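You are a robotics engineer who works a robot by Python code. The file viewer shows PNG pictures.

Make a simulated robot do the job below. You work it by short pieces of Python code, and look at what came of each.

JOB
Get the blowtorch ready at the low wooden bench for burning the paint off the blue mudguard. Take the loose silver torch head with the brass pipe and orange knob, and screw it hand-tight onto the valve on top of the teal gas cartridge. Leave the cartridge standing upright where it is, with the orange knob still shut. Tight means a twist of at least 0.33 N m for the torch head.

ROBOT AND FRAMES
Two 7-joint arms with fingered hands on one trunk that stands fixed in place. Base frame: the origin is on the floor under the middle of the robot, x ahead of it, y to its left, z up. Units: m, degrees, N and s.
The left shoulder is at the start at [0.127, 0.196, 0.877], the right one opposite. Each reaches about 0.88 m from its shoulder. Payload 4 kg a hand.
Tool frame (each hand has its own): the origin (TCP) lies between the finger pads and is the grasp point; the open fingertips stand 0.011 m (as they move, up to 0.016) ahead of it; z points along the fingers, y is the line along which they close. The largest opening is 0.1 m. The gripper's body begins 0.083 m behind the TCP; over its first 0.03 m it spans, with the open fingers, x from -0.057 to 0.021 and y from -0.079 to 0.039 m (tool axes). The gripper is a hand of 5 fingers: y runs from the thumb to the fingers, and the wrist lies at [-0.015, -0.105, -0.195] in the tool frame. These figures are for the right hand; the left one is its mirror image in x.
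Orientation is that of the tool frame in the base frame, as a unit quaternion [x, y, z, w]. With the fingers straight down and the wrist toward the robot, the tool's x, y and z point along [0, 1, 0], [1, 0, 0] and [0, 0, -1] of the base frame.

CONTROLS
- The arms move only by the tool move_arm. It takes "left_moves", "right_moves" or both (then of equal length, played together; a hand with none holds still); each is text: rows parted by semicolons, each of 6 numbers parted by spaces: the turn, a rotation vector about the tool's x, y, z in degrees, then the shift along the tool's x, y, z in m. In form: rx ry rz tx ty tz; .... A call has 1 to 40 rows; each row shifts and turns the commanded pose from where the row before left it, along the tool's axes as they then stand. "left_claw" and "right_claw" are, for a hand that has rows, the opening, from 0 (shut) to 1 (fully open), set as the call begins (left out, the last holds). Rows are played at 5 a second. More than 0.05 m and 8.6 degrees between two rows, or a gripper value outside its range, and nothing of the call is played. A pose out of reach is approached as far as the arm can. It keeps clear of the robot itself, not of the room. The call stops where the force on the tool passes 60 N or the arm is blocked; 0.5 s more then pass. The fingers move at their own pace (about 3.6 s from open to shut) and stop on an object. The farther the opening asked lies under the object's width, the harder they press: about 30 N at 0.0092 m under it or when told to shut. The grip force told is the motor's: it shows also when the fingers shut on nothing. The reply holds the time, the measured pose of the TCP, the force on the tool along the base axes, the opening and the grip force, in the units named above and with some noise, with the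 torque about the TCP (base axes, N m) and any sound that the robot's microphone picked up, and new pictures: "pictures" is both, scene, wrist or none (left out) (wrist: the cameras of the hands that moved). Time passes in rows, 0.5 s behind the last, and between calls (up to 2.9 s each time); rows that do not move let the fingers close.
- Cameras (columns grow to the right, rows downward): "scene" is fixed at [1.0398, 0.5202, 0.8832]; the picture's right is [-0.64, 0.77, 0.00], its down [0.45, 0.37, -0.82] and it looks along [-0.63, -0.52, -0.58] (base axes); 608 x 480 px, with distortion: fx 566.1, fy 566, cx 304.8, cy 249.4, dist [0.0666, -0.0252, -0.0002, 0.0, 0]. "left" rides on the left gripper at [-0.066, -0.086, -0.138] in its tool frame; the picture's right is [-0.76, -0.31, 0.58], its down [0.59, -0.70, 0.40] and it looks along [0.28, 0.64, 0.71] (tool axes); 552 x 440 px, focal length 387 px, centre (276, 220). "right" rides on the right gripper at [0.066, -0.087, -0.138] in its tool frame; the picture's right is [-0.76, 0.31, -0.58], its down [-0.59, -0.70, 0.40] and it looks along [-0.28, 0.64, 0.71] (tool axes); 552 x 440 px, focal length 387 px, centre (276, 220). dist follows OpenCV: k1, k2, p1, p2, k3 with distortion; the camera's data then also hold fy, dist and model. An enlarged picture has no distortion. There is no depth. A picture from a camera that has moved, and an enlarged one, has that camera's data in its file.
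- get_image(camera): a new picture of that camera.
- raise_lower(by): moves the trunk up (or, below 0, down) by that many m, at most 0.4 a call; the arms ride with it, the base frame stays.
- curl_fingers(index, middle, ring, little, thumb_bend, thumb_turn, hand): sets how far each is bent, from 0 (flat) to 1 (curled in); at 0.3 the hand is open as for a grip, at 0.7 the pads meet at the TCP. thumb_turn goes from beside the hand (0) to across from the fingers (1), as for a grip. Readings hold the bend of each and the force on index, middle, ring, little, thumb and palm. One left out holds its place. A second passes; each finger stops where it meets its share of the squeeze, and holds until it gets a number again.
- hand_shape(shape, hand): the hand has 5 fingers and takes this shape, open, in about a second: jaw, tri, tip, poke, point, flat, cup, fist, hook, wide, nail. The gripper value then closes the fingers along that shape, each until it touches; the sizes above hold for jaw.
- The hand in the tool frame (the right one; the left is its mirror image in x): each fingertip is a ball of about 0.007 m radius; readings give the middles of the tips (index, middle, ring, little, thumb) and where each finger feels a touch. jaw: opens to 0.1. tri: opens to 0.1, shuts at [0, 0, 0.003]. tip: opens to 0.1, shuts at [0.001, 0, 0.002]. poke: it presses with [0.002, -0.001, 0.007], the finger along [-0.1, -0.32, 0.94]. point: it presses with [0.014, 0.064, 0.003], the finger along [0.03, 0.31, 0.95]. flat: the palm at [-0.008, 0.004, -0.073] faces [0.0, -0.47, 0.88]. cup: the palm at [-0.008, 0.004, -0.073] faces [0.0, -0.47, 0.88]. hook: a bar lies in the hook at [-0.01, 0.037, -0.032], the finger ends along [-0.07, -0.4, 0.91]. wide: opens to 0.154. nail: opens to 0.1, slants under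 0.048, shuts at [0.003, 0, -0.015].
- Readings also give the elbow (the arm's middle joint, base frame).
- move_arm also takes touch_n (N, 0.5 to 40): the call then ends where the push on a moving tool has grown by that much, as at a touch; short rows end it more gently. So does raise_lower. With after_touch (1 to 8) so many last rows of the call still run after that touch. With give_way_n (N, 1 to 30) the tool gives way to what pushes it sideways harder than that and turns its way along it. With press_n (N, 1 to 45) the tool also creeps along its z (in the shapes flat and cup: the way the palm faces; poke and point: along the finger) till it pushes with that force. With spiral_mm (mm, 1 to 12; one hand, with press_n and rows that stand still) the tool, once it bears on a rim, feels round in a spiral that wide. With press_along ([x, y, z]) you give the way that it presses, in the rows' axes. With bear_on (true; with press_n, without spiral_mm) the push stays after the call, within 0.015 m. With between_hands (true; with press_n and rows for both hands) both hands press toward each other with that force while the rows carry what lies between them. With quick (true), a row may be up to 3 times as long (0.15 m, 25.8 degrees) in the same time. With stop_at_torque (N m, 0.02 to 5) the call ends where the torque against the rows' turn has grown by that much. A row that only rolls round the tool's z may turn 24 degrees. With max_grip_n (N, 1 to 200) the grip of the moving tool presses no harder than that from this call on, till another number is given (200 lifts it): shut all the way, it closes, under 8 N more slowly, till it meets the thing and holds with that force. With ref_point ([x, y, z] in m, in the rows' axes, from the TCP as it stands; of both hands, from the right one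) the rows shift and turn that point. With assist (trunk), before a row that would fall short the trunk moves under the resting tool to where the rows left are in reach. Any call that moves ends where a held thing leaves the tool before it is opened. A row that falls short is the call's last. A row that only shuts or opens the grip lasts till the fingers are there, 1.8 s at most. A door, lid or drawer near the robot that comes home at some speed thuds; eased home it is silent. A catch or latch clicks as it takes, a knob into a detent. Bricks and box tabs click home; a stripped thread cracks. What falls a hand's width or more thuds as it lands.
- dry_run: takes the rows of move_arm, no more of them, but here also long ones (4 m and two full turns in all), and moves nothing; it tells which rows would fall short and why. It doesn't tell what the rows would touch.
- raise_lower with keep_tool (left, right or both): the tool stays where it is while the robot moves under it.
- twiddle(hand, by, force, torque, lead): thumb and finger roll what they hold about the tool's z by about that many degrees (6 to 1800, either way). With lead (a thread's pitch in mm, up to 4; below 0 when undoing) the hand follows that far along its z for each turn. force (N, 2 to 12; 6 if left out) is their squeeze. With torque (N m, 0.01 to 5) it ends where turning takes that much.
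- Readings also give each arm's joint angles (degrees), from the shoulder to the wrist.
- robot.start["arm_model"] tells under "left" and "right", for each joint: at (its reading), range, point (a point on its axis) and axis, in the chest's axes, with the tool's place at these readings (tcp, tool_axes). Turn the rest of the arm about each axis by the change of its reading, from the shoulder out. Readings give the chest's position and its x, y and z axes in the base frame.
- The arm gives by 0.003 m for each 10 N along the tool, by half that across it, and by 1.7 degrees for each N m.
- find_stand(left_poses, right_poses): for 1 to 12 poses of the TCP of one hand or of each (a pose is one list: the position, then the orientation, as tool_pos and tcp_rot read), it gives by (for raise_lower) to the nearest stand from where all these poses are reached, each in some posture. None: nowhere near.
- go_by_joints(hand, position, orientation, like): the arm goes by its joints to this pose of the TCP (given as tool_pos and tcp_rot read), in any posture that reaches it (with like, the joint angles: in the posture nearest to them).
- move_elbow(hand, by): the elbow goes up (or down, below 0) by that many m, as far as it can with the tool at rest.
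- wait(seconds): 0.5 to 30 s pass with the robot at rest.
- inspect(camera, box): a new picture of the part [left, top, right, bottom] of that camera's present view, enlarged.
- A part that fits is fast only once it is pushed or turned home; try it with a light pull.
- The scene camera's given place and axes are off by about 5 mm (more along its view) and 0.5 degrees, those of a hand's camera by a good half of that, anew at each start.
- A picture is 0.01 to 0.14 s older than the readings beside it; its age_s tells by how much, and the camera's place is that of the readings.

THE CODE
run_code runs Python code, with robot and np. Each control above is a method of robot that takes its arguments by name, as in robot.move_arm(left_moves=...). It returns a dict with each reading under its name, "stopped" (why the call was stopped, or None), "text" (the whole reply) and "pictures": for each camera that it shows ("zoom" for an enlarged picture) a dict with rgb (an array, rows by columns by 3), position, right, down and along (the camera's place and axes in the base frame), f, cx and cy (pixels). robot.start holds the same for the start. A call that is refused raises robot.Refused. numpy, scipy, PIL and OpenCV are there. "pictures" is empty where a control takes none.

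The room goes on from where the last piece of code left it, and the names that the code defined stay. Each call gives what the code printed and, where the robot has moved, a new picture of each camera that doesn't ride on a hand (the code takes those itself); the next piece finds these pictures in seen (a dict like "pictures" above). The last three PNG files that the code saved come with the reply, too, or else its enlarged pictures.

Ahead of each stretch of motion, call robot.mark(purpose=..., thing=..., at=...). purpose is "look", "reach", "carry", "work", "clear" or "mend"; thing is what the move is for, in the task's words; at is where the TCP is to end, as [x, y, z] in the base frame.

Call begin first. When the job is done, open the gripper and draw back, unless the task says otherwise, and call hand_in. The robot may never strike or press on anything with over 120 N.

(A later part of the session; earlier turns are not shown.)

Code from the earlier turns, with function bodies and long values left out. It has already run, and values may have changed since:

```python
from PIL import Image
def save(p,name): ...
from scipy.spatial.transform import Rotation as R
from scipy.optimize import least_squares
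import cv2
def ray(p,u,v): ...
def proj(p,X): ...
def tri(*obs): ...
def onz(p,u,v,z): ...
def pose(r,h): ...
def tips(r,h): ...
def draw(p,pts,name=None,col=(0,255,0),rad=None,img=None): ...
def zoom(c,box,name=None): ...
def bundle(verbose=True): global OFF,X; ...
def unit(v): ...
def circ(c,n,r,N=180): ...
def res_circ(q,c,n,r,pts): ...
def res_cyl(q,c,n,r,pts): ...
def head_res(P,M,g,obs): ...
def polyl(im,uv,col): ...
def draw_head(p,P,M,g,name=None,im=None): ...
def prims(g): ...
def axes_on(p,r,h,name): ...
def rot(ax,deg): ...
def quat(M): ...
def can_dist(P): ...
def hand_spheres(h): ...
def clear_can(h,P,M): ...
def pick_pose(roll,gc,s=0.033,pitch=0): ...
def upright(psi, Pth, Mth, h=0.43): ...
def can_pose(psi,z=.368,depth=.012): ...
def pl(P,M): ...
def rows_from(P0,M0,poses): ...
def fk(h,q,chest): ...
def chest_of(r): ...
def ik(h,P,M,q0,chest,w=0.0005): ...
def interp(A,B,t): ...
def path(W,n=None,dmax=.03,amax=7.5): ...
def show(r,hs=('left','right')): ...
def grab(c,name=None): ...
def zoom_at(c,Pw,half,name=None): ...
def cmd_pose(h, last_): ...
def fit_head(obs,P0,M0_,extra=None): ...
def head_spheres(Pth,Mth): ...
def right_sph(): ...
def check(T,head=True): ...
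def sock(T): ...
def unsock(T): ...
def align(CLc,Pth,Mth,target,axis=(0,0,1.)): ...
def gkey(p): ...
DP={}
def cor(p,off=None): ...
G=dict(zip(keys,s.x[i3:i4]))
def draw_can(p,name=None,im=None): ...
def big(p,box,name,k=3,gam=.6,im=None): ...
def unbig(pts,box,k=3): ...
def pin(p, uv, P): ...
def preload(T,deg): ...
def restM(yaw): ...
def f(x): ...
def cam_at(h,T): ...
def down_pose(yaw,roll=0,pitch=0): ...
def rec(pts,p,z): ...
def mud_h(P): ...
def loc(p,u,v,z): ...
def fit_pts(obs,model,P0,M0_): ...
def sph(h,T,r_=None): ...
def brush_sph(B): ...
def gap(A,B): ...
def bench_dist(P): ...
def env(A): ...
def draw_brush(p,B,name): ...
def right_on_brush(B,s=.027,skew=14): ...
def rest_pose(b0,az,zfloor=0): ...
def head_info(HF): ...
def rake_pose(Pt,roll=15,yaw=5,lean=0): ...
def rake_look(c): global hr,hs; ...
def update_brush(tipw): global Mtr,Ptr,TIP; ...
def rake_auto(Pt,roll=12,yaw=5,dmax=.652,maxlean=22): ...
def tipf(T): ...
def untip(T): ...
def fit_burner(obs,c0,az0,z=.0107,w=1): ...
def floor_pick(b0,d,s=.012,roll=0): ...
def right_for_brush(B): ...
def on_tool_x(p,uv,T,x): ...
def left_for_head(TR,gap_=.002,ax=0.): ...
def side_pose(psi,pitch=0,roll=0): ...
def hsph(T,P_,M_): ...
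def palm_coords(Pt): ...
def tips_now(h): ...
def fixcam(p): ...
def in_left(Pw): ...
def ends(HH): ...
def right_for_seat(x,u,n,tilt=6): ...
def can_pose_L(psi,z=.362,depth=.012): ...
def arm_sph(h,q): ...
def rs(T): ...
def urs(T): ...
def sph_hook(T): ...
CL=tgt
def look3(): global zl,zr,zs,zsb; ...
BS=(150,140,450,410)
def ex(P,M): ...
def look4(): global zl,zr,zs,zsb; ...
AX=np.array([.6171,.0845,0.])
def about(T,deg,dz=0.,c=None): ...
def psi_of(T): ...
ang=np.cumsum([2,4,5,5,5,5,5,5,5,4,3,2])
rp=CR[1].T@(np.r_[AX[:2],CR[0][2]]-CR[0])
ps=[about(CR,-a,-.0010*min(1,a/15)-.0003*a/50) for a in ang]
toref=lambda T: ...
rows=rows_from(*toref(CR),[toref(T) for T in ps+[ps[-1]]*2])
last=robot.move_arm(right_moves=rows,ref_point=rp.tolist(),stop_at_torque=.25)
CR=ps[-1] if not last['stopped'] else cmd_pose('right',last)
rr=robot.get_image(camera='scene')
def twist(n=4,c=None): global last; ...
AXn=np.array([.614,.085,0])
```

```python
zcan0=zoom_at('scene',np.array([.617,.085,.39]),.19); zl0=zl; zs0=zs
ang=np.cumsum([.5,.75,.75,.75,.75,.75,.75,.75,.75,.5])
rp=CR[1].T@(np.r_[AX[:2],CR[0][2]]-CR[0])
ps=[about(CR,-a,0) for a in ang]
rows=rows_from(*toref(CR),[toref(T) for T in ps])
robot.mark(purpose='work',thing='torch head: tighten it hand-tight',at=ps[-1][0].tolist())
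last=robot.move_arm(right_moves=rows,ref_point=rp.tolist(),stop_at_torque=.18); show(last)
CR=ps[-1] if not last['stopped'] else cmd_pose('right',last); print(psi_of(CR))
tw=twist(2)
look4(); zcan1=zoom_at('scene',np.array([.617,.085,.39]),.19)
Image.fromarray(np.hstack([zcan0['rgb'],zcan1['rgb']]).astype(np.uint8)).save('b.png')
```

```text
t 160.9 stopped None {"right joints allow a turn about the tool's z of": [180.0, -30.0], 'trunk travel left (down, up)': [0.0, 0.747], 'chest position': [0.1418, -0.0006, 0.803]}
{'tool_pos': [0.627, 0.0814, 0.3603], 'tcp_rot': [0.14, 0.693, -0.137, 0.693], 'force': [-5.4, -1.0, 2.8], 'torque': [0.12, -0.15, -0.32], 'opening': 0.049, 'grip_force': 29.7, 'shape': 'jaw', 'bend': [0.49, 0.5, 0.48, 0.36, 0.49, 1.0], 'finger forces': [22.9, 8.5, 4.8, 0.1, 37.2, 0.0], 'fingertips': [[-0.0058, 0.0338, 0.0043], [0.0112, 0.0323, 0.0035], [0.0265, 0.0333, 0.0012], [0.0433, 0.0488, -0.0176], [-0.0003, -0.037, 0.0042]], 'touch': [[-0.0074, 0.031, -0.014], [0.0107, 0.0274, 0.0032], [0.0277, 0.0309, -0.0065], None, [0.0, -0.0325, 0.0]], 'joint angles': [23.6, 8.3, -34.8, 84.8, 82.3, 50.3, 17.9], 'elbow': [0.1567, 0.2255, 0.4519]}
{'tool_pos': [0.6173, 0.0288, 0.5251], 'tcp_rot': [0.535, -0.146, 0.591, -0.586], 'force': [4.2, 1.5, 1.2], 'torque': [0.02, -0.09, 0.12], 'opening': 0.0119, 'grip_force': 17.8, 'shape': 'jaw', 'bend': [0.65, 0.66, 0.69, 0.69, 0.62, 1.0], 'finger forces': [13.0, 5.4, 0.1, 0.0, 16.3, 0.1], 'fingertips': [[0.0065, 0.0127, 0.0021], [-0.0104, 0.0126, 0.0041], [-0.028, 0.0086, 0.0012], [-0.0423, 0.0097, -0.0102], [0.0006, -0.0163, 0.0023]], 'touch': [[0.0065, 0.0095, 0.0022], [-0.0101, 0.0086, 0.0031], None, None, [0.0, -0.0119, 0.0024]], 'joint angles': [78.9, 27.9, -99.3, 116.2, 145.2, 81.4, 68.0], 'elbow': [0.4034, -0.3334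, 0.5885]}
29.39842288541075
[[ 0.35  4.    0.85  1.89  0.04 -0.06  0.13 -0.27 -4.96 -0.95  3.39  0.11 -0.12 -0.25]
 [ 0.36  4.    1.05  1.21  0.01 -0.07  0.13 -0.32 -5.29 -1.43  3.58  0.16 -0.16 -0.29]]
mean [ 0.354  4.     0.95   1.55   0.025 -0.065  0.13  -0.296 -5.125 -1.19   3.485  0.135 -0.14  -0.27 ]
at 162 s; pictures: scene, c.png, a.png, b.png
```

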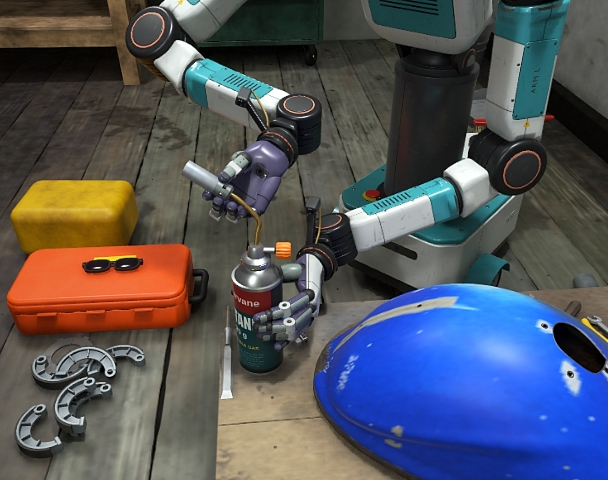

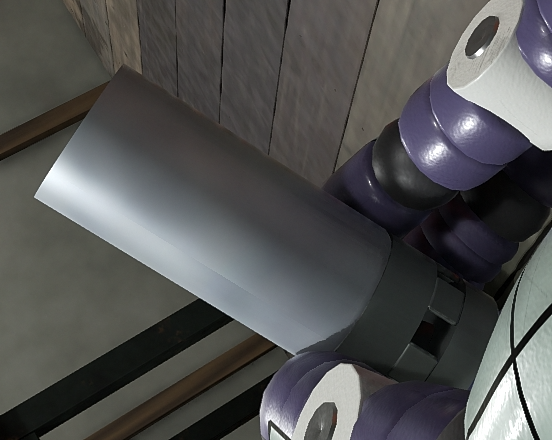

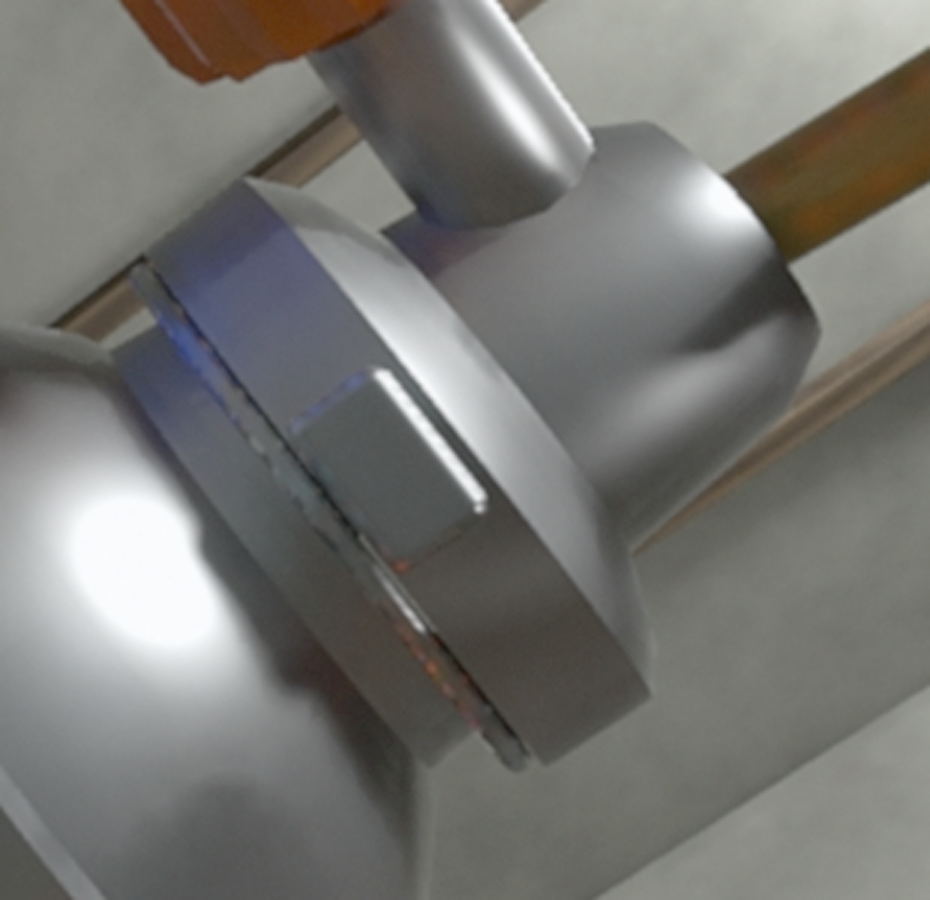

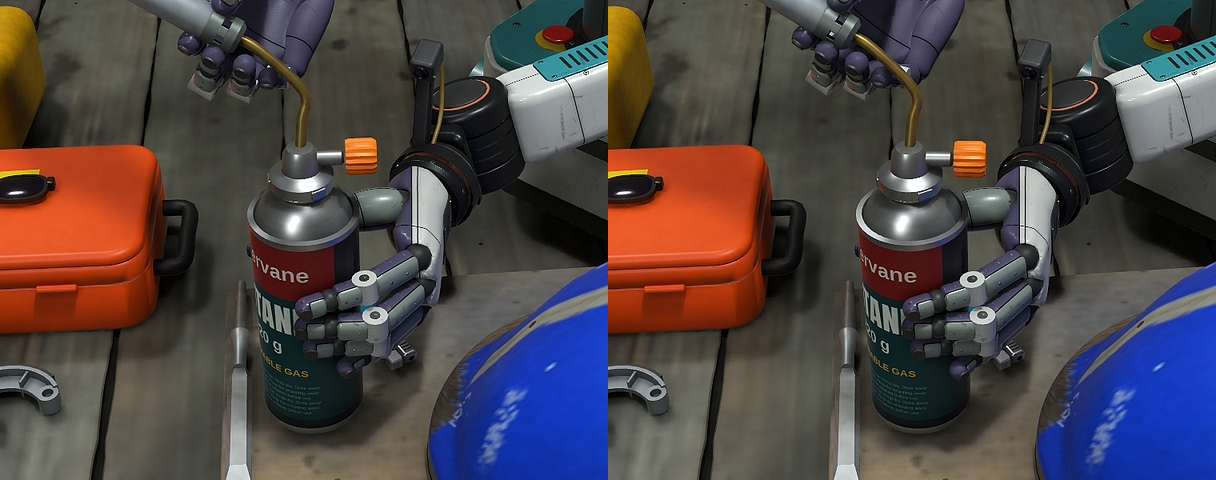

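```python
print([j['range'] for j in robot.start['arm_model']['right']['joints']] if 'joints' in robot.start['arm_model']['right'] else robot.start['arm_model']['right'])
for d in (0,8,12,15,20,25):
    T=about(CR,-d)
    print(d,gap(sph('right',T),sph('left',CL)),robot.dry_run(right_moves=rows_from(*CR,[about(CR,-a) for a in np.linspace(0,d,11)[1:]]))['text'][:200])
```

```text
{'at': [48.66, 18.06, -32.06, 111.73, 9.98, -93.9, 35.75], 'range': [[-66.0, 170.0], [-23.0, 147.0], [-147.0, 147.0], [2.0, 144.0], [-164.0, 164.0], [-115.0, 115.0], [-172.0, 172.0]], 'point': [[0.0195, -0.1253, 0.0002], [0.0195, -0.1963, 0.0002], [0.093, -0.2282, -0.0645], [0.2853, -0.2873, -0.1992], [0.3508, -0.2312, -0.1377], [0.4305, -0.1055, 0.018], [0.4772, -0.1055, -0.0111]], 'axis': [[0.0, -1.0, -0.0001], [-0.6602, 0.0, -0.7511], [0.7141, -0.31, -0.6277], [0.1531, -0.8058, 0.5721], [0.3702, 0.5835, 0.7228], [0.3095, -0.8111, 0.4962], [0.8487, 0.0003, -0.5289]], 'slides': [False, False, False, False, False, False, False], 'tcp': [0.5987, -0.0905, -0.1261], 'tool_axes': [[-0.0006, 1.0, -0.0005], [0.9332, 0.0008, 0.3595], [0.3595, -0.0002, -0.9332]]}
0 0.0326701675177786 every row is in reach
right fingertips at the last pose, as now bent (base frame): [[0.628, 0.022, 0.518], [0.625, 0.036, 0.511], [0.616, 0.051, 0.505], [0.603, 0.058, 0.493], [0.611, 0.036, 0.539]]
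8 0.021289928256901305 every row is in reach
right fingertips at the last pose, as now bent (base frame): [[0.62, 0.021, 0.518], [0.618, 0.036, 0.511], [0.611, 0.052, 0.505], [0.599, 0.06, 0.493], [0.604, 0.037, 0.539]]
12 0.01759231357558732 every row is in reach
right fingertips at the last pose, as now bent (base frame): [[0.615, 0.021, 0.518], [0.615, 0.036, 0.511], [0.609, 0.052, 0.505], [0.598, 0.061, 0.493], [0.601, 0.038, 0.539]]
15 0.015933643850372443 every row is in reach
right fingertips at the last pose, as now bent (base frame): [[0.612, 0.022, 0.518], [0.612, 0.036, 0.511], [0.607, 0.053, 0.505], [0.597, 0.063, 0.493], [0.598, 0.039, 0.54]]
20 0.015530864198574412 every row is in reach
right fingertips at the last pose, as now bent (base frame): [[0.607, 0.022, 0.518], [0.608, 0.036, 0.511], [0.605, 0.054, 0.505], [0.595, 0.064, 0.493], [0.595, 0.041, 0.539]]
25 0.018094113500783687 every row is in reach
right fingertips at the last pose, as now bent (base frame): [[0.601, 0.024, 0.518], [0.604, 0.038, 0.511], [0.602, 0.056, 0.505], [0.593, 0.067, 0.493], [0.59, 0.043, 0.539]]
at 162 s; pictures: scene
```

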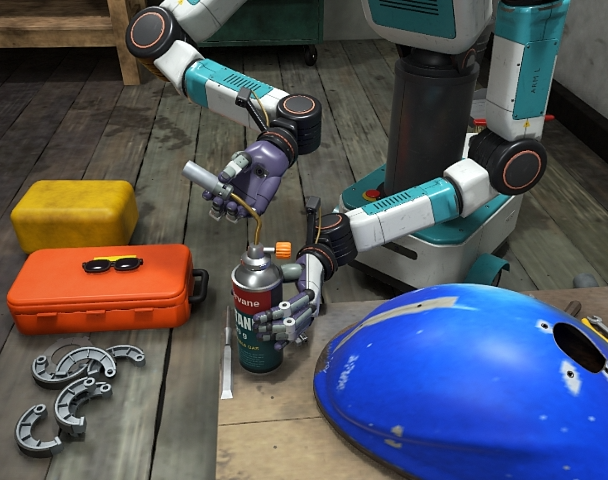

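```python
ang=np.cumsum([.5,1,1.25,1.25,1.25,1.25,1.25,1.25,1.25,1.25,1,1,.5])
rp=CR[1].T@(np.r_[AX[:2],CR[0][2]]-CR[0])
ps=[about(CR,-a,0) for a in ang]
rows=rows_from(*toref(CR),[toref(T) for T in ps])
robot.mark(purpose='work',thing='torch head: tighten it hand-tight',at=ps[-1][0].tolist())
last=robot.move_arm(right_moves=rows,ref_point=rp.tolist(),stop_at_torque=.15); show(last); print(last['text'][-300:])
CR=ps[-1] if not last['stopped'] else cmd_pose('right',last); print(psi_of(CR))
tw=twist(2)
look4(); zcan2=zoom_at('scene',np.array([.617,.085,.39]),.19)
Image.fromarray(np.hstack([zcan1['rgb'],zcan2['rgb']]).astype(np.uint8)).save('b.png')
```

```text
t 165.0 stopped None {"right joints allow a turn about the tool's z of": [190.0, -40.0], 'trunk travel left (down, up)': [0.0, 0.747], 'chest position': [0.1418, -0.0006, 0.8029]}
{'tool_pos': [0.6261, 0.0809, 0.3626], 'tcp_rot': [0.137, 0.693, -0.136, 0.694], 'force': [-3.0, -3.7, 3.7], 'torque': [0.09, -0.14, -0.03], 'opening': 0.0489, 'grip_force': 29.7, 'shape': 'jaw', 'bend': [0.49, 0.51, 0.49, 0.36, 0.5, 1.0], 'finger forces': [23.0, 6.8, 4.0, 0.0, 36.3, 0.1], 'fingertips': [[-0.0066, 0.0342, 0.0032], [0.0106, 0.0308, 0.0045], [0.0265, 0.0333, 0.0012], [0.0433, 0.0488, -0.0176], [-0.0015, -0.0361, 0.0039]], 'touch': [[-0.0065, 0.0312, -0.0144], [0.01, 0.0275, -0.0009], [0.0284, 0.0311, -0.0061], None, [-0.0001, -0.0335, -0.0038]], 'joint angles': [23.7, 7.8, -34.7, 84.7, 82.3, 50.5, 17.7], 'elbow': [0.1549, 0.2238, 0.4505]}
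{'tool_pos': [0.6053, 0.0317, 0.525], 'tcp_rot': [0.514, -0.21, 0.658, -0.508], 'force': [2.7, 2.1, 2.4], 'torque': [-0.01, -0.02, 0.06], 'opening': 0.0114, 'grip_force': 18.2, 'shape': 'jaw', 'bend': [0.66, 0.67, 0.69, 0.69, 0.62, 1.0], 'finger forces': [11.0, 4.2, 0.0, 0.1, 15.9, 0.0], 'fingertips': [[0.0065, 0.0127, 0.0021], [-0.0109, 0.012, 0.0028], [-0.028, 0.0086, 0.0012], [-0.0423, 0.0097, -0.0102], [0.0006, -0.0163, 0.0023]], 'touch': [[0.0063, 0.0077, 0.0027], [-0.0097, 0.0073, 0.0015], None, None, [-0.0006, -0.0134, 0.0006]], 'joint angles': [68.4, 19.2, -90.0, 112.5, 140.1, 94.7, 60.2], 'elbow': [0.3764, -0.2766, 0.5374]}
112.5, 140.1, 94.7, 60.2]
right_elbow: [0.3764, -0.2766, 0.5374]
right joints allow a turn about the tool's z of: [190.0, -40.0]
trunk travel left (down, up): [0.0, 0.747]
chest position: [0.1418, -0.0006, 0.8029]
chest axes: [[0.8809, 0.0001, -0.4733], [0.0, 1.0, 0.0001], [0.4733, -0.0001, 0.8809]]
15.398422885410747
[[ 0.2   2.96  2.11  2.6   0.02  0.02  0.06 -0.08 -3.75 -3.97  4.53  0.15 -0.14 -0.02]
 [ 0.17  2.72  1.13  2.95  0.05  0.02  0.03 -0.14 -3.62 -3.92  4.66  0.06 -0.11 -0.08]]
mean [ 0.183  2.84   1.62   2.775  0.035  0.02   0.045 -0.112 -3.685 -3.945  4.595  0.105 -0.125 -0.05 ]
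at 166 s; pictures: scene, c.png, a.png, b.png
```

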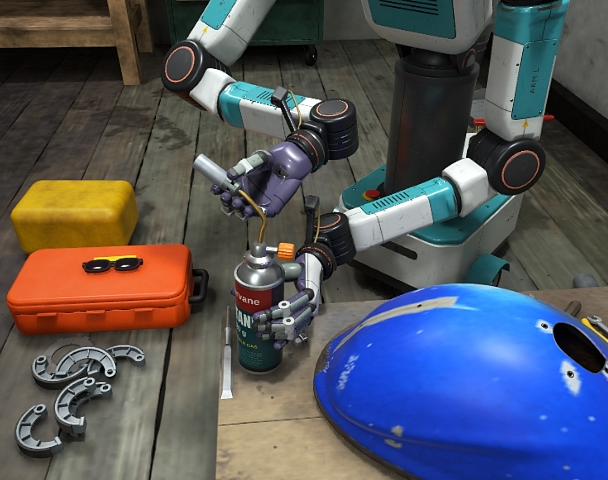

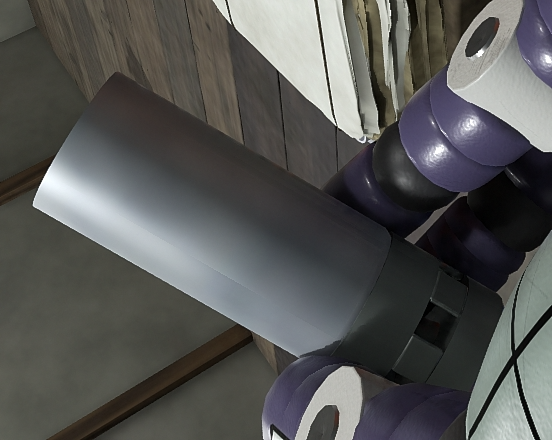

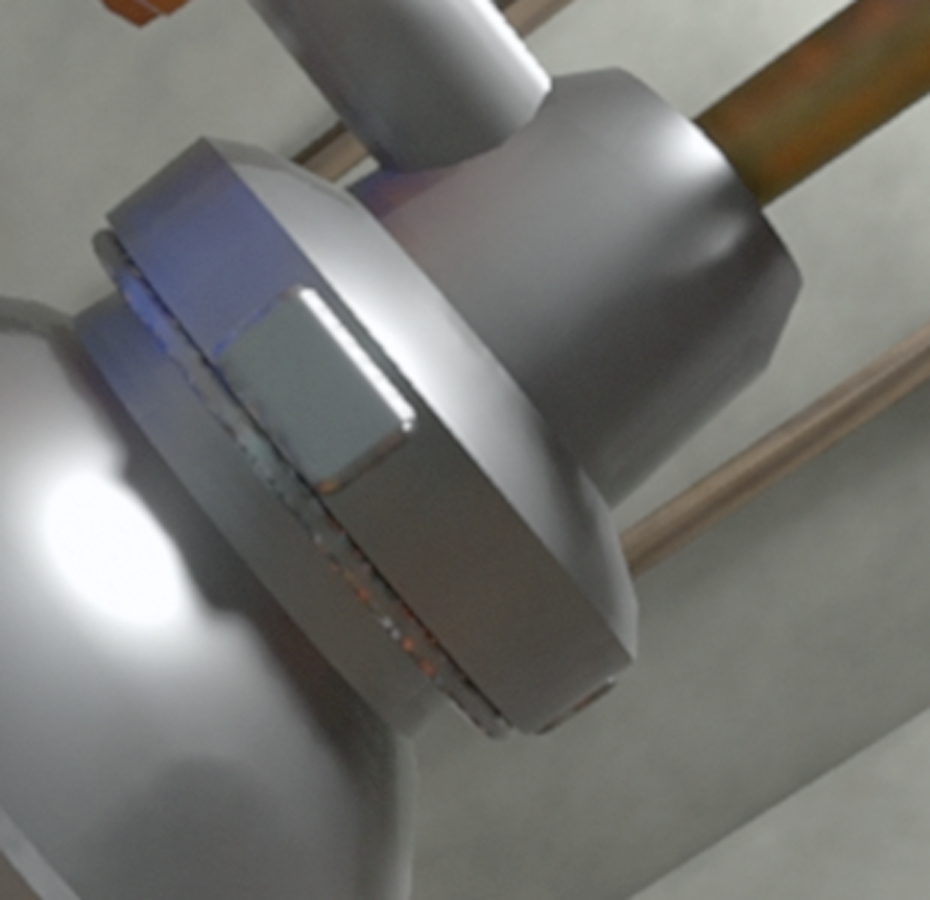

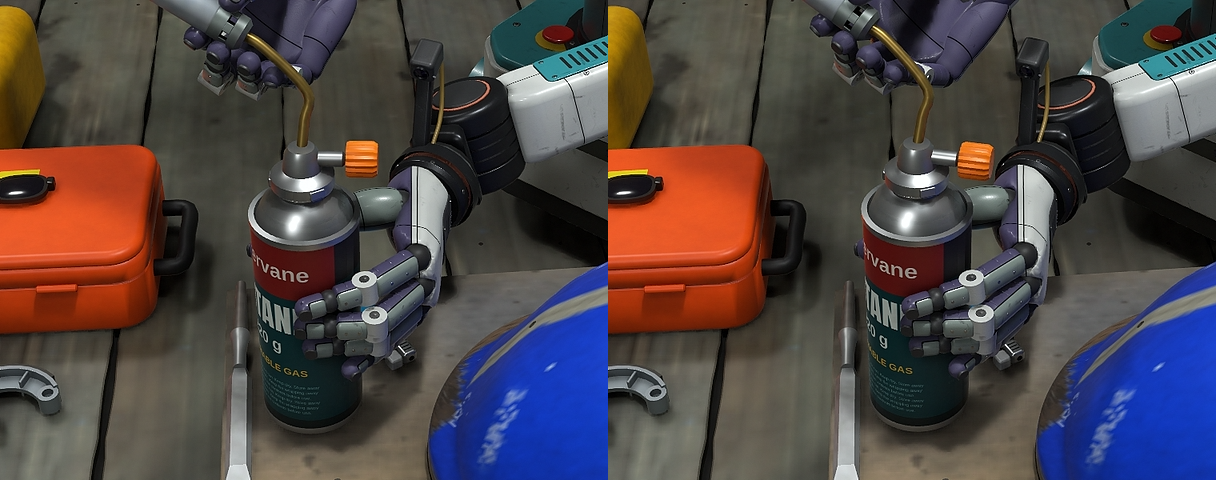

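```python
print(last['text'])
big(zs,BS,'a.png')
def crop(p,box,k=4):
    x0,y0,x1,y1=box; return cv2.resize(((p['rgb'][y0:y1,x0:x1]/255.)**.6*255).astype(np.uint8),None,fx=k,fy=k,interpolation=cv2.INTER_CUBIC)
Image.fromarray(np.hstack([crop(z,(235,130,385,445),3) for z in (zcan0,zcan1,zcan2)])).save('b.png')
zh=zoom_at('scene',np.array([.61,.05,.50]),.11,'c.png')
```

```text
time: 166.0
left_tool_pos: [0.6261, 0.081, 0.3626]
left_tcp_rot: [0.137, 0.693, -0.135, 0.695]
left_force: [-4.1, -3.6, 4.0]
left_mean force: [-3.62, -3.92, 4.66]
left_torque: [0.06, -0.11, -0.08]
left_opening: 0.0489
left_grip_force: 29.9
left_shape: jaw
left_bend: [0.49, 0.51, 0.49, 0.36, 0.5, 1.0]
left_finger forces: [22.7, 6.9, 3.8, 0.0, 36.8, 0.0]
left_fingertips: [[-0.0066, 0.0342, 0.0032], [0.0106, 0.0308, 0.0045], [0.0265, 0.0333, 0.0012], [0.0433, 0.0488, -0.0176], [-0.0015, -0.0361, 0.0039]]
left_touch: [[-0.0066, 0.0304, -0.0148], [0.0092, 0.0269, 0.0005], [0.0275, 0.0306, -0.0062], -, [-0.0014, -0.0345, -0.0039]]
left_joint angles: [23.7, 7.8, -34.7, 84.6, 82.2, 50.5, 17.8]
left_elbow: [0.1549, 0.2238, 0.4505]
right_tool_pos: [0.6052, 0.0316, 0.5251]
right_tcp_rot: [0.514, -0.21, 0.658, -0.508]
right_force: [3.0, 1.0, 3.3]
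right_mean force: [2.72, 1.13, 2.95]
right_torque: [0.05, 0.02, 0.03]
right_opening: 0.0114
right_grip_force: 18.1
right_shape: jaw
right_bend: [0.66, 0.67, 0.69, 0.69, 0.62, 1.0]
right_finger forces: [11.0, 4.2, 0.0, 0.0, 16.1, 0.1]
right_fingertips: [[0.0065, 0.0127, 0.0021], [-0.0109, 0.012, 0.0028], [-0.028, 0.0086, 0.0012], [-0.0423, 0.0097, -0.0102], [0.0006, -0.0163, 0.0023]]
right_touch: [[0.0056, 0.0094, 0.002], [-0.0107, 0.0076, 0.0019], -, -, [0.001, -0.0134, 0.0021]]
right_joint angles: [68.4, 19.2, -90.0, 112.5, 140.1, 94.7, 60.2]
right_elbow: [0.3764, -0.2766, 0.5374]
trunk travel left (down, up): [0.0, 0.747]
chest position: [0.1417, -0.0006, 0.8029]
chest axes: [[0.8809, -0.0001, -0.4732], [0.0001, 1.0, 0.0001], [0.4732, -0.0002, 0.8809]]
at 166 s; pictures: a.png, b.png, c.png
```

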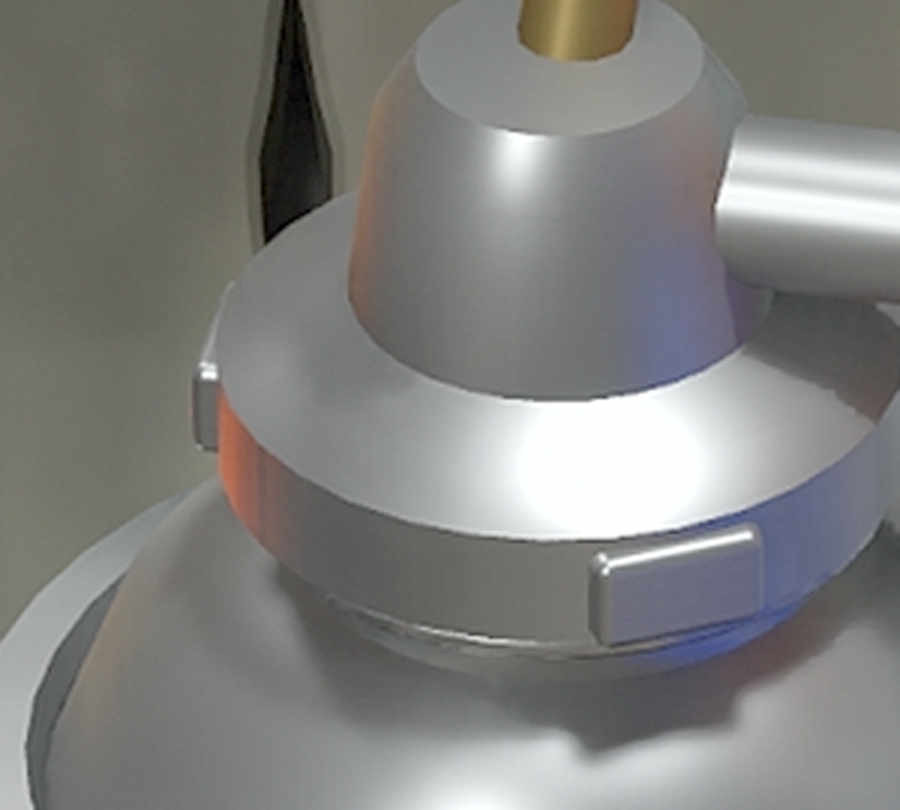

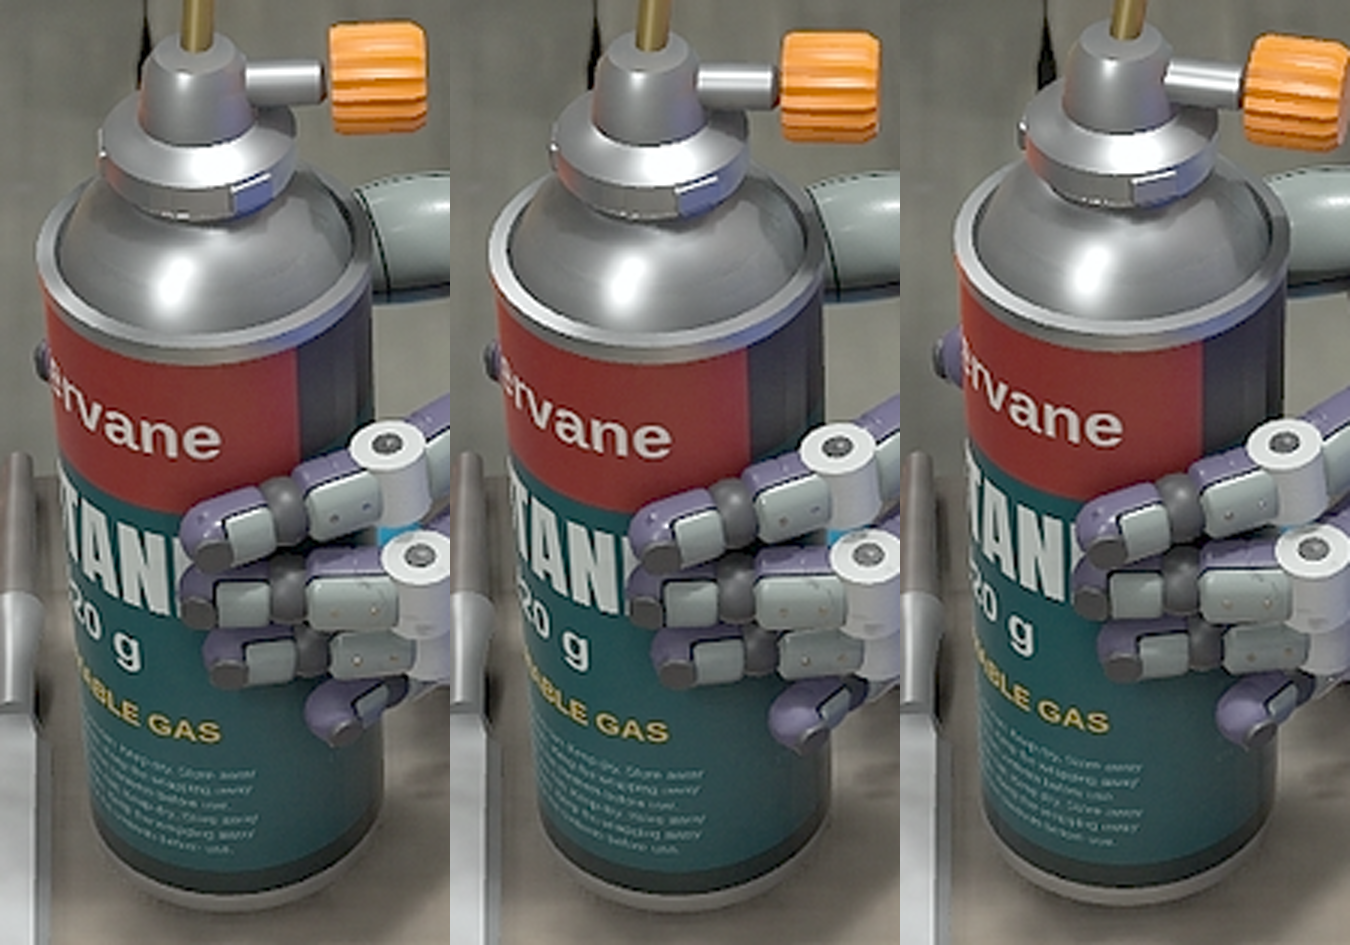

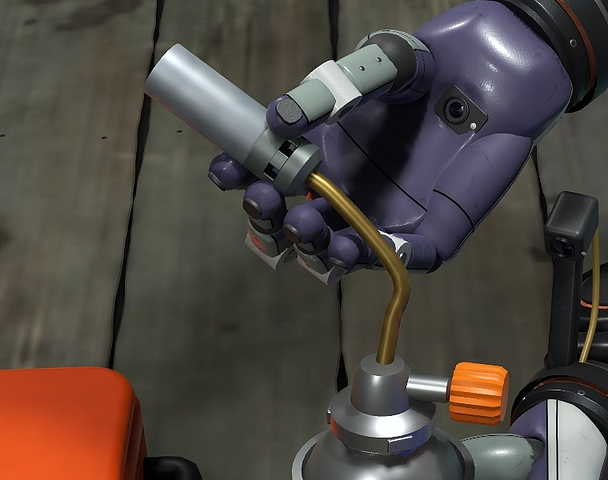

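```python
bx=(235,130,385,445)
def fitcan(z,rim,bot,f1z,f1):
    q=cor(z); q2=cor(f1z)
    def f(x):
        a=unit(np.array([x[2],x[3],1.])); b=np.array([x[0],x[1],.25+.033*np.hypot(a[0],a[1])])
        return np.r_[res_circ(q,b+a*.1607,a,.0344,rim),res_circ(q,b+a*.001,a,x[4],bot),res_circ(q2,b+a*.1887,a,G['Rf'],f1),(x[4]-.0335)*.5]/.0003
    s=least_squares(f,[.617,.084,-.01,0.001,.0335]); print(s.x,np.degrees(s.x[2:4]),s.fun.round(1)); return s.x
rim=unbig([(u-900,v) for u,v in [(953,243),(1290,235),(1120,347),(1030,325),(1220,322),(975,288),(1270,285),(985,180),(1250,172)]],bx)
bot=unbig([(u-900,v) for u,v in [(990,850),(1030,888),(1080,903),(1130,906),(1190,896),(1240,868),(1275,825)]],bx)
f1=unbig([(217,350),(260,450),(350,503),(450,532),(560,540),(700,517),(800,477),(880,420),(260,245),(340,198)],BS)
xc=fitcan(zcan2,rim,bot,zs,f1)
ac=unit(np.array([xc[2],xc[3],1.])); bc=np.array([xc[0],xc[1],.25+.033*np.hypot(ac[0],ac[1])])
im=np.ascontiguousarray(zcan2['rgb'].astype(np.uint8)).copy()
for r_,h_ in[(.0344,.1607),(xc[4],.001),(G['Rf'],.1887)]: polyl(im,proj(cor(zcan2),circ(bc+ac*h_,ac,r_)),(0,255,0))
big(zcan2,bx,'a.png',im=im)
Pl,Ml=pose(last,'left'); print('can centre in left tool',Ml.T@(bc+ac*.11-Pl), 'flange',bc+ac*.1887)
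im=np.ascontiguousarray(zl['rgb'].astype(np.uint8)).copy(); DP[gkey(zl)]=np.array([.0002,-.0013,.0014])
for r_,h_ in[(.0344,.1607),(.0188,.1813),(G['Rf'],.1887)]: polyl(im,proj(cor(zl),circ(bc+ac*h_,ac,r_)),(0,255,0))
Image.fromarray(im).save('b.png'); save(grab('left'),'c.png')
```

```text
[ 0.6181  0.0833 -0.0481  0.0084  0.0347] [-2.7569  0.4821] [ 0.6  0.3  7.   2.2  3.   0.4  1.   0.7  0.4  0.1  1.9 -0.5 -1.4 -0.5 -0.6  1.7 -1.5 -1.  -1.7 -1.7 -1.9 -2.8 -2.7 -0.8  1.   0.4  1.9]
can centre in left tool [ 0.0011 -0.002  -0.0136] flange [0.609  0.0849 0.4401]
at 166 s; pictures: a.png, b.png, c.png
```

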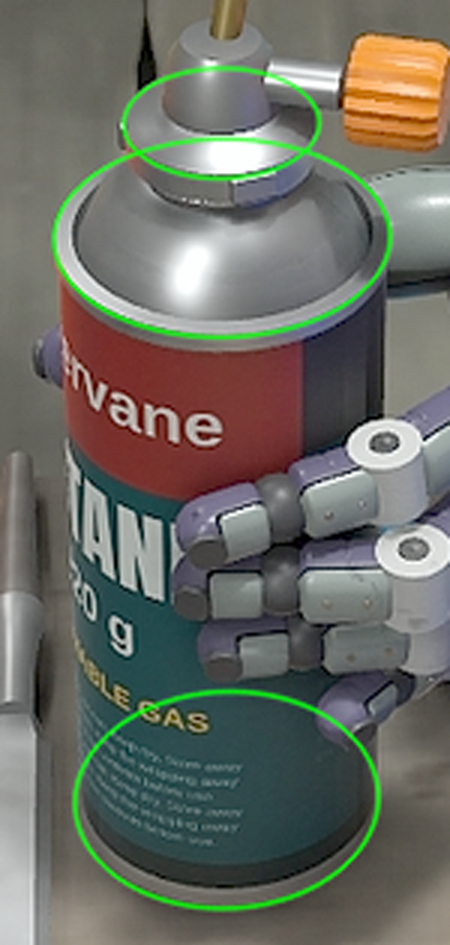

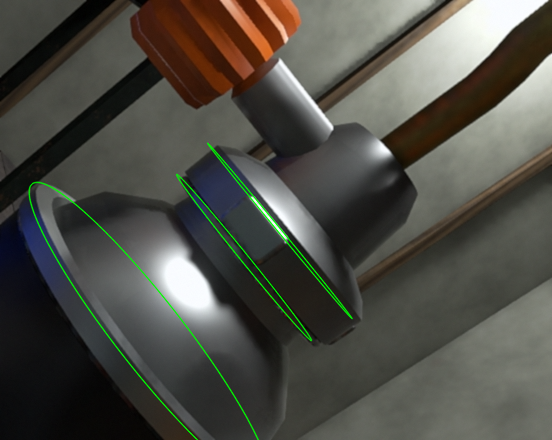

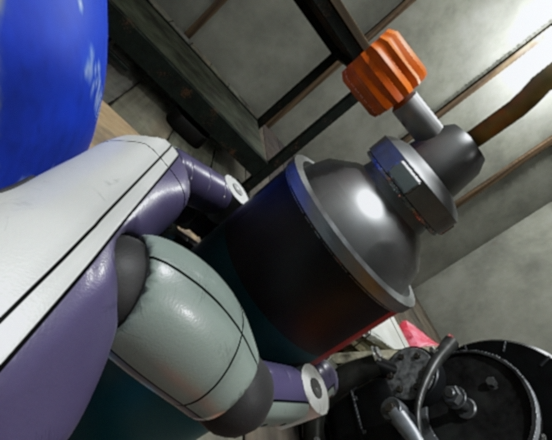

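```python
Pa,Ma=pose(last,'right'); print(CR[0],Pa)
w=np.cross(ac,[0,0,1.]); Q=R.from_rotvec(w).as_matrix(); b0=np.array([bc[0],bc[1],.25])
U=(b0+Q@(Pa-bc)-[0,0,.0005],Q@CR[1]); AX=np.array([bc[0],bc[1],0]); U2=about(U,10)
L2=(AX+[0,0,.364]-CL[1]@np.array([0,-.002,.000]),CL[1])
print(U[0],U2[0],L2[0],psi_of(U2),[round(gap(sph('right',about(U,d)),sph('left',L2)),4) for d in (10,0,-5,-10,-15)])
def lerp(A,B,s): return (A[0]+(B[0]-A[0])*s, A[1]@R.from_rotvec(R.from_matrix(A[1].T@B[1]).as_rotvec()*s).as_matrix())
sm=lambda s:(lambda x:x*x*(3-2*x))(float(np.clip(s,0,1)))
n=11
pr=[about(lerp(CR,U,sm((i+1)/6)),10*sm((i-3)/7)) for i in range(n)]
pl=[lerp(CL,L2,sm((i-4)/6)) for i in range(n)]
print(robot.dry_run(right_moves=rows_from(*CR,pr),left_moves=rows_from(*CL,pl))['text'])
```

```text
[0.6037 0.0314 0.5241] [0.6052 0.0316 0.5251]
[0.6183 0.0293 0.5228] [0.6277 0.0302 0.5228] [0.6188 0.0852 0.364 ] 24.93470336243634 [0.0413, 0.0302, 0.028, 0.0284, 0.0314]
every row is in reach
left fingertips at the last pose, as now bent (base frame): [[0.634, 0.115, 0.37], [0.634, 0.112, 0.354], [0.633, 0.116, 0.337], [0.621, 0.137, 0.321], [0.608, 0.051, 0.365]]
right fingertips at the last pose, as now bent (base frame): [[0.638, 0.022, 0.516], [0.634, 0.037, 0.509], [0.627, 0.052, 0.503], [0.614, 0.059, 0.492], [0.622, 0.036, 0.538]]
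at 166 s; pictures: scene
```

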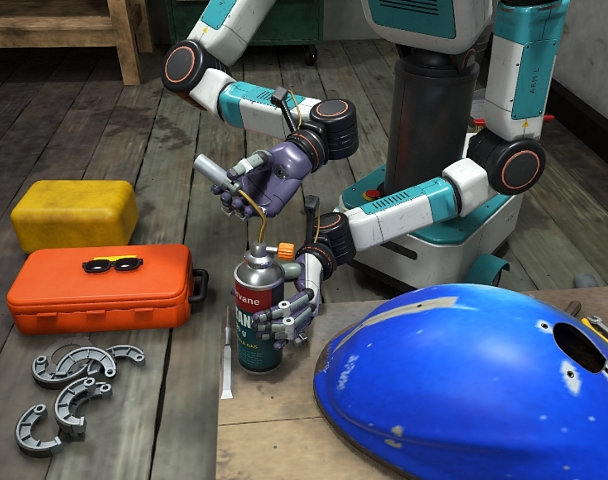

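```python
n=12
pr=[about(lerp(CR,U,sm((i+1)/6)),10*sm((i-4)/7)) for i in range(n)]
pl=[lerp(CL,L2,sm((i-5)/6)) for i in range(n)]
robot.mark(purpose='mend',thing='gas cartridge: stand it upright and grip it anew after it slipped in the left hand',at=L2[0].tolist())
last=robot.move_arm(right_moves=rows_from(*CR,pr),left_moves=rows_from(*CL,pl),left_claw=.8); show(last)
assert not last['stopped']
CR=pr[-1]; CL=pl[-1]
zcan3=zoom_at('scene',np.array([.617,.085,.39]),.19); zs=zoom_at('scene',X['valve']+[0,0,.012],.05); big(zs,BS,'a.png')
Image.fromarray(np.hstack([crop(z,bx,3) for z in (zcan1,zcan2,zcan3)])).save('b.png'); pl_=grab('left'); save(pl_,'c.png')
```

```text
t 169.7 stopped None {"left joints allow a turn about the tool's z of": [360.0, -70.0], "right joints allow a turn about the tool's z of": [180.0, -30.0], 'trunk travel left (down, up)': [0.0, 0.747], 'chest position': [0.1417, -0.0005, 0.8031]}
{'tool_pos': [0.6187, 0.0854, 0.3638], 'tcp_rot': [0.134, 0.694, -0.135, 0.694], 'force': [0.2, -0.2, -0.2], 'torque': [0.02, 0.02, 0.02], 'opening': 0.0754, 'grip_force': 0.0, 'shape': 'jaw', 'bend': [0.39, 0.38, 0.38, 0.33, 0.38, 0.98], 'finger forces': [0.0, 0.0, 0.0, 0.0, 0.1, 0.1], 'fingertips': [[-0.0061, 0.0476, 0.0017], [0.0117, 0.0488, 0.0034], [0.0272, 0.0471, 0.0007], [0.0433, 0.0521, -0.0197], [0.0007, -0.0478, 0.0029]], 'joint angles': [22.1, 8.2, -34.4, 86.4, 82.4, 50.7, 17.3], 'elbow': [0.1489, 0.2266, 0.4486]}
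{'tool_pos': [0.6276, 0.0295, 0.5246], 'tcp_rot': [0.543, -0.181, 0.597, -0.563], 'force': [0.7, -0.9, 5.3], 'torque': [0.04, 0.04, 0.04], 'opening': 0.0088, 'grip_force': 18.0, 'shape': 'jaw', 'bend': [0.69, 0.71, 0.69, 0.7, 0.65, 1.0], 'finger forces': [9.4, 0.5, 0.1, 0.0, 14.5, 0.1], 'fingertips': [[0.0046, 0.0079, 0.002], [-0.0103, 0.0058, 0.0026], [-0.0276, 0.0084, 0.0005], [-0.0423, 0.0097, -0.0102], [0.0006, -0.0135, 0.0018]], 'touch': [[0.0058, 0.0059, -0.0077], [-0.0099, 0.0026, -0.0052], None, None, [0.0005, -0.0126, -0.0057]], 'joint angles': [71.6, 25.7, -89.1, 115.0, 146.8, 81.3, 60.9], 'elbow': [0.3836, -0.3165, 0.5604]}
at 170 s; pictures: scene, a.png, b.png, c.png
```

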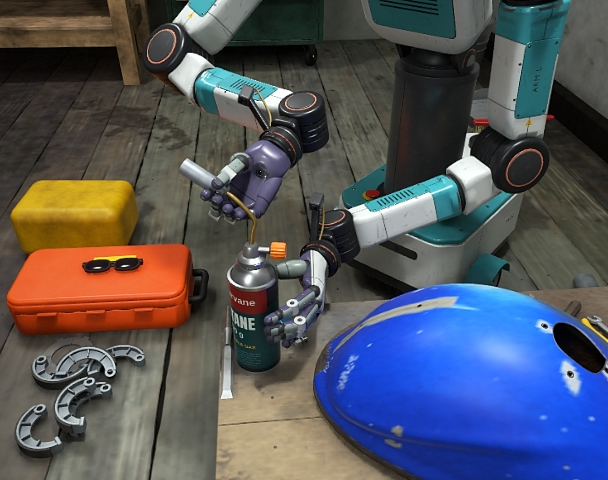

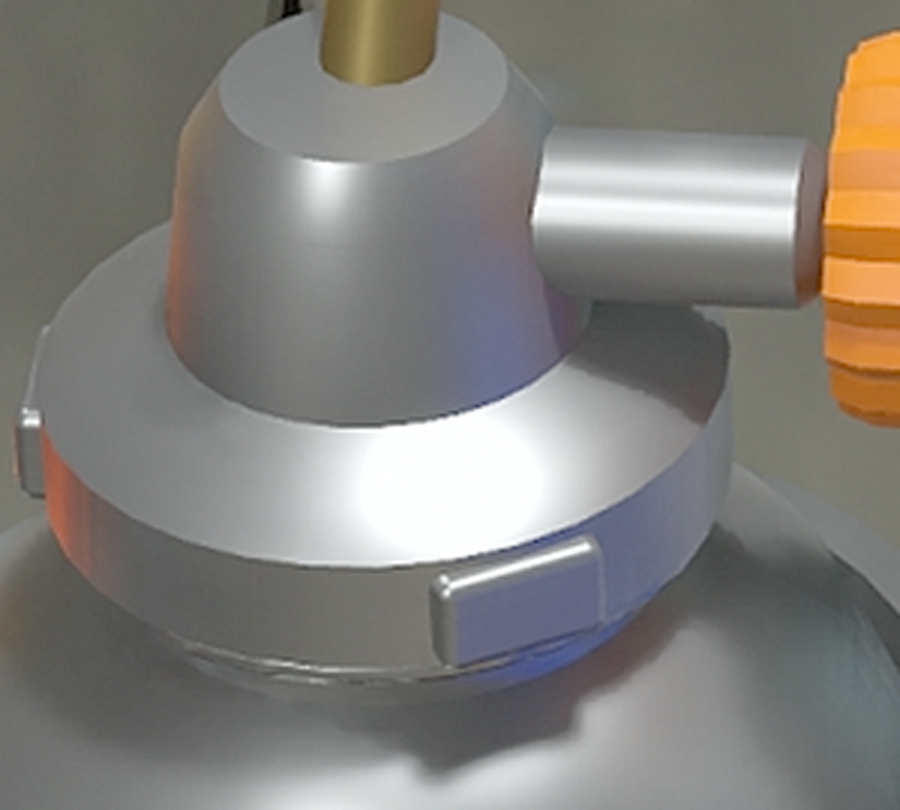

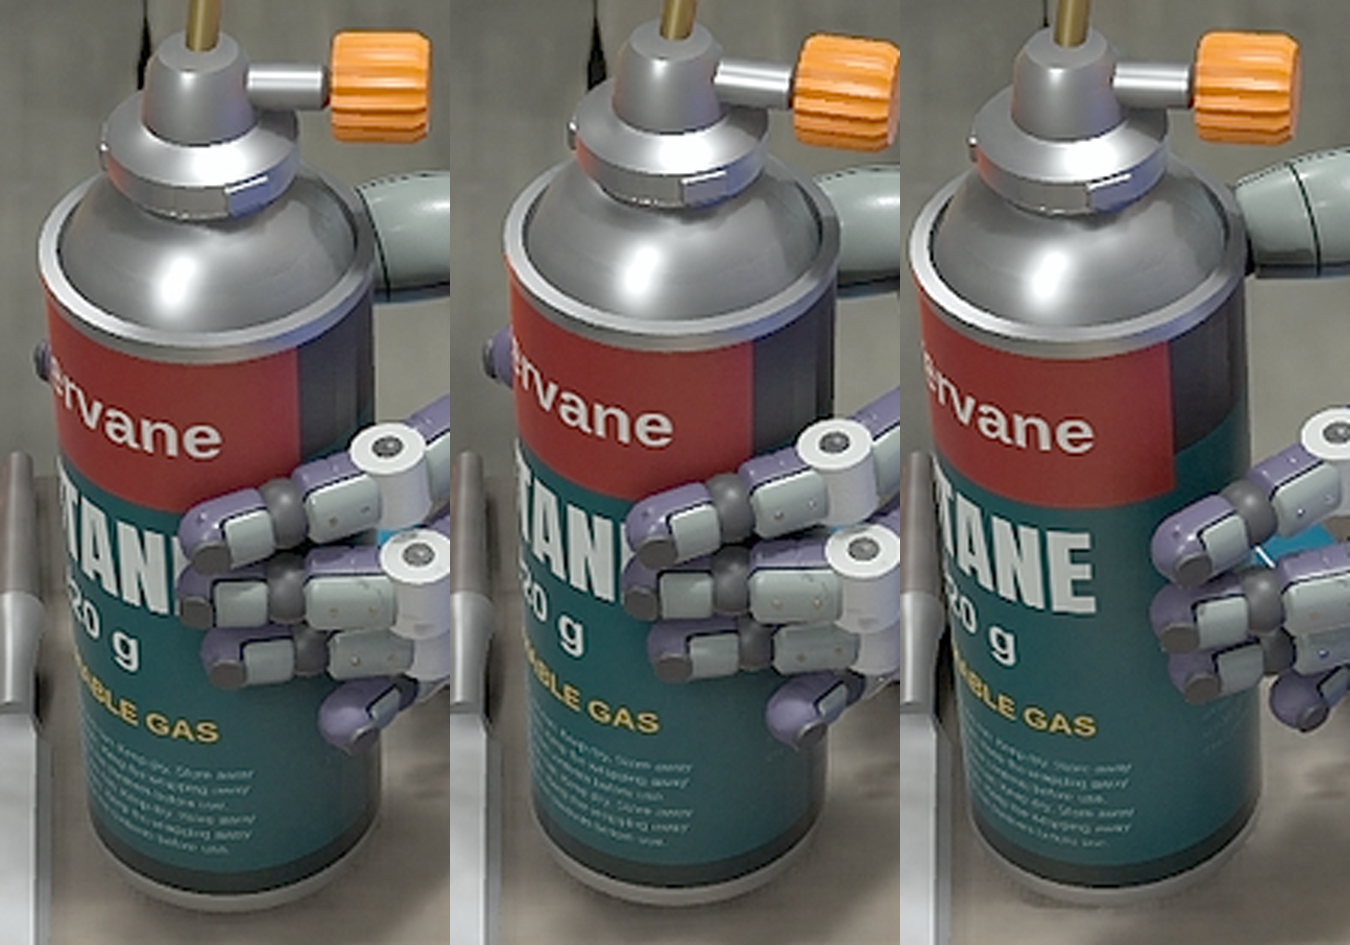

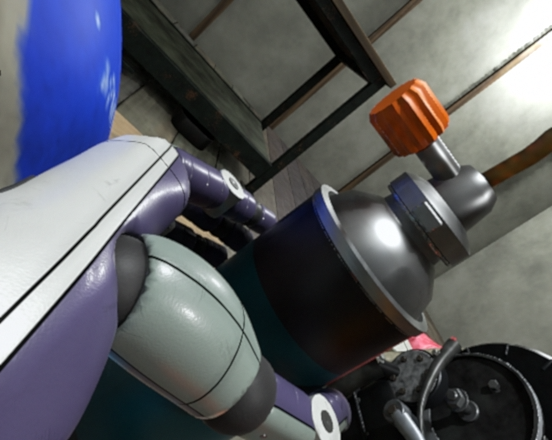

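```python
rim=unbig([(u-900,v) for u,v in [(908,250),(1246,238),(1080,346),(990,330),(1180,320),(930,293),(1228,285),(940,185),(1205,175)]],bx)
bot=unbig([(u-900,v) for u,v in [(974,845),(1010,884),(1060,901),(1112,905),(1170,895),(1222,867),(1256,825)]],bx)
f1=unbig([(37,385),(85,483),(170,532),(270,560),(370,567),(520,545),(630,500),(712,430),(728,350),(80,283),(160,228)],BS)
xc=fitcan(zcan3,rim,bot,zs,f1)
ac=unit(np.array([xc[2],xc[3],1.])); bc=np.array([xc[0],xc[1],.25+.033*np.hypot(ac[0],ac[1])])
Pl,Ml=pose(last,'left'); print('can centre in left tool',Ml.T@(bc+ac*.113-Pl), 'flange',bc+ac*.1887)
zl=fixcam(zoom('left',[230,110,530,350])); im=np.ascontiguousarray(zl['rgb'].astype(np.uint8)).copy(); DP[gkey(zl)]=np.array([.0002,-.0013,.0014])
for r_,h_ in[(.0344,.1607),(.0188,.1813),(G['Rf'],.1887)]: polyl(im,proj(cor(zl),circ(bc+ac*h_,ac,r_)),(0,255,0))
Image.fromarray(im).save('b.png'); zr=fixcam(zoom('right',[150,200,330,344],'c.png'))
zb=zoom_at('scene',np.array([.617,.08,.26]),.09); big(zb,(0,0,608,480),'a.png',k=2)
```

```text
[ 0.6194  0.0801 -0.0188 -0.0116  0.0342] [-1.0793 -0.6669] [ 1.8 -0.2  2.7 -0.5  1.5 -0.9  1.6  3.2 -2.4 -0.6  1.2 -0.8 -1.  -0.1  0.4  1.3 -0.6 -0.6 -1.  -0.9 -0.8 -0.7 -0.3  0.6 -0.7  0.2 -0.2  1.2]
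can centre in left tool [ 0.0001 -0.0067  0.0012] flange [0.6159 0.0779 0.4394]
at 170 s; pictures: b.png, c.png, a.png
```

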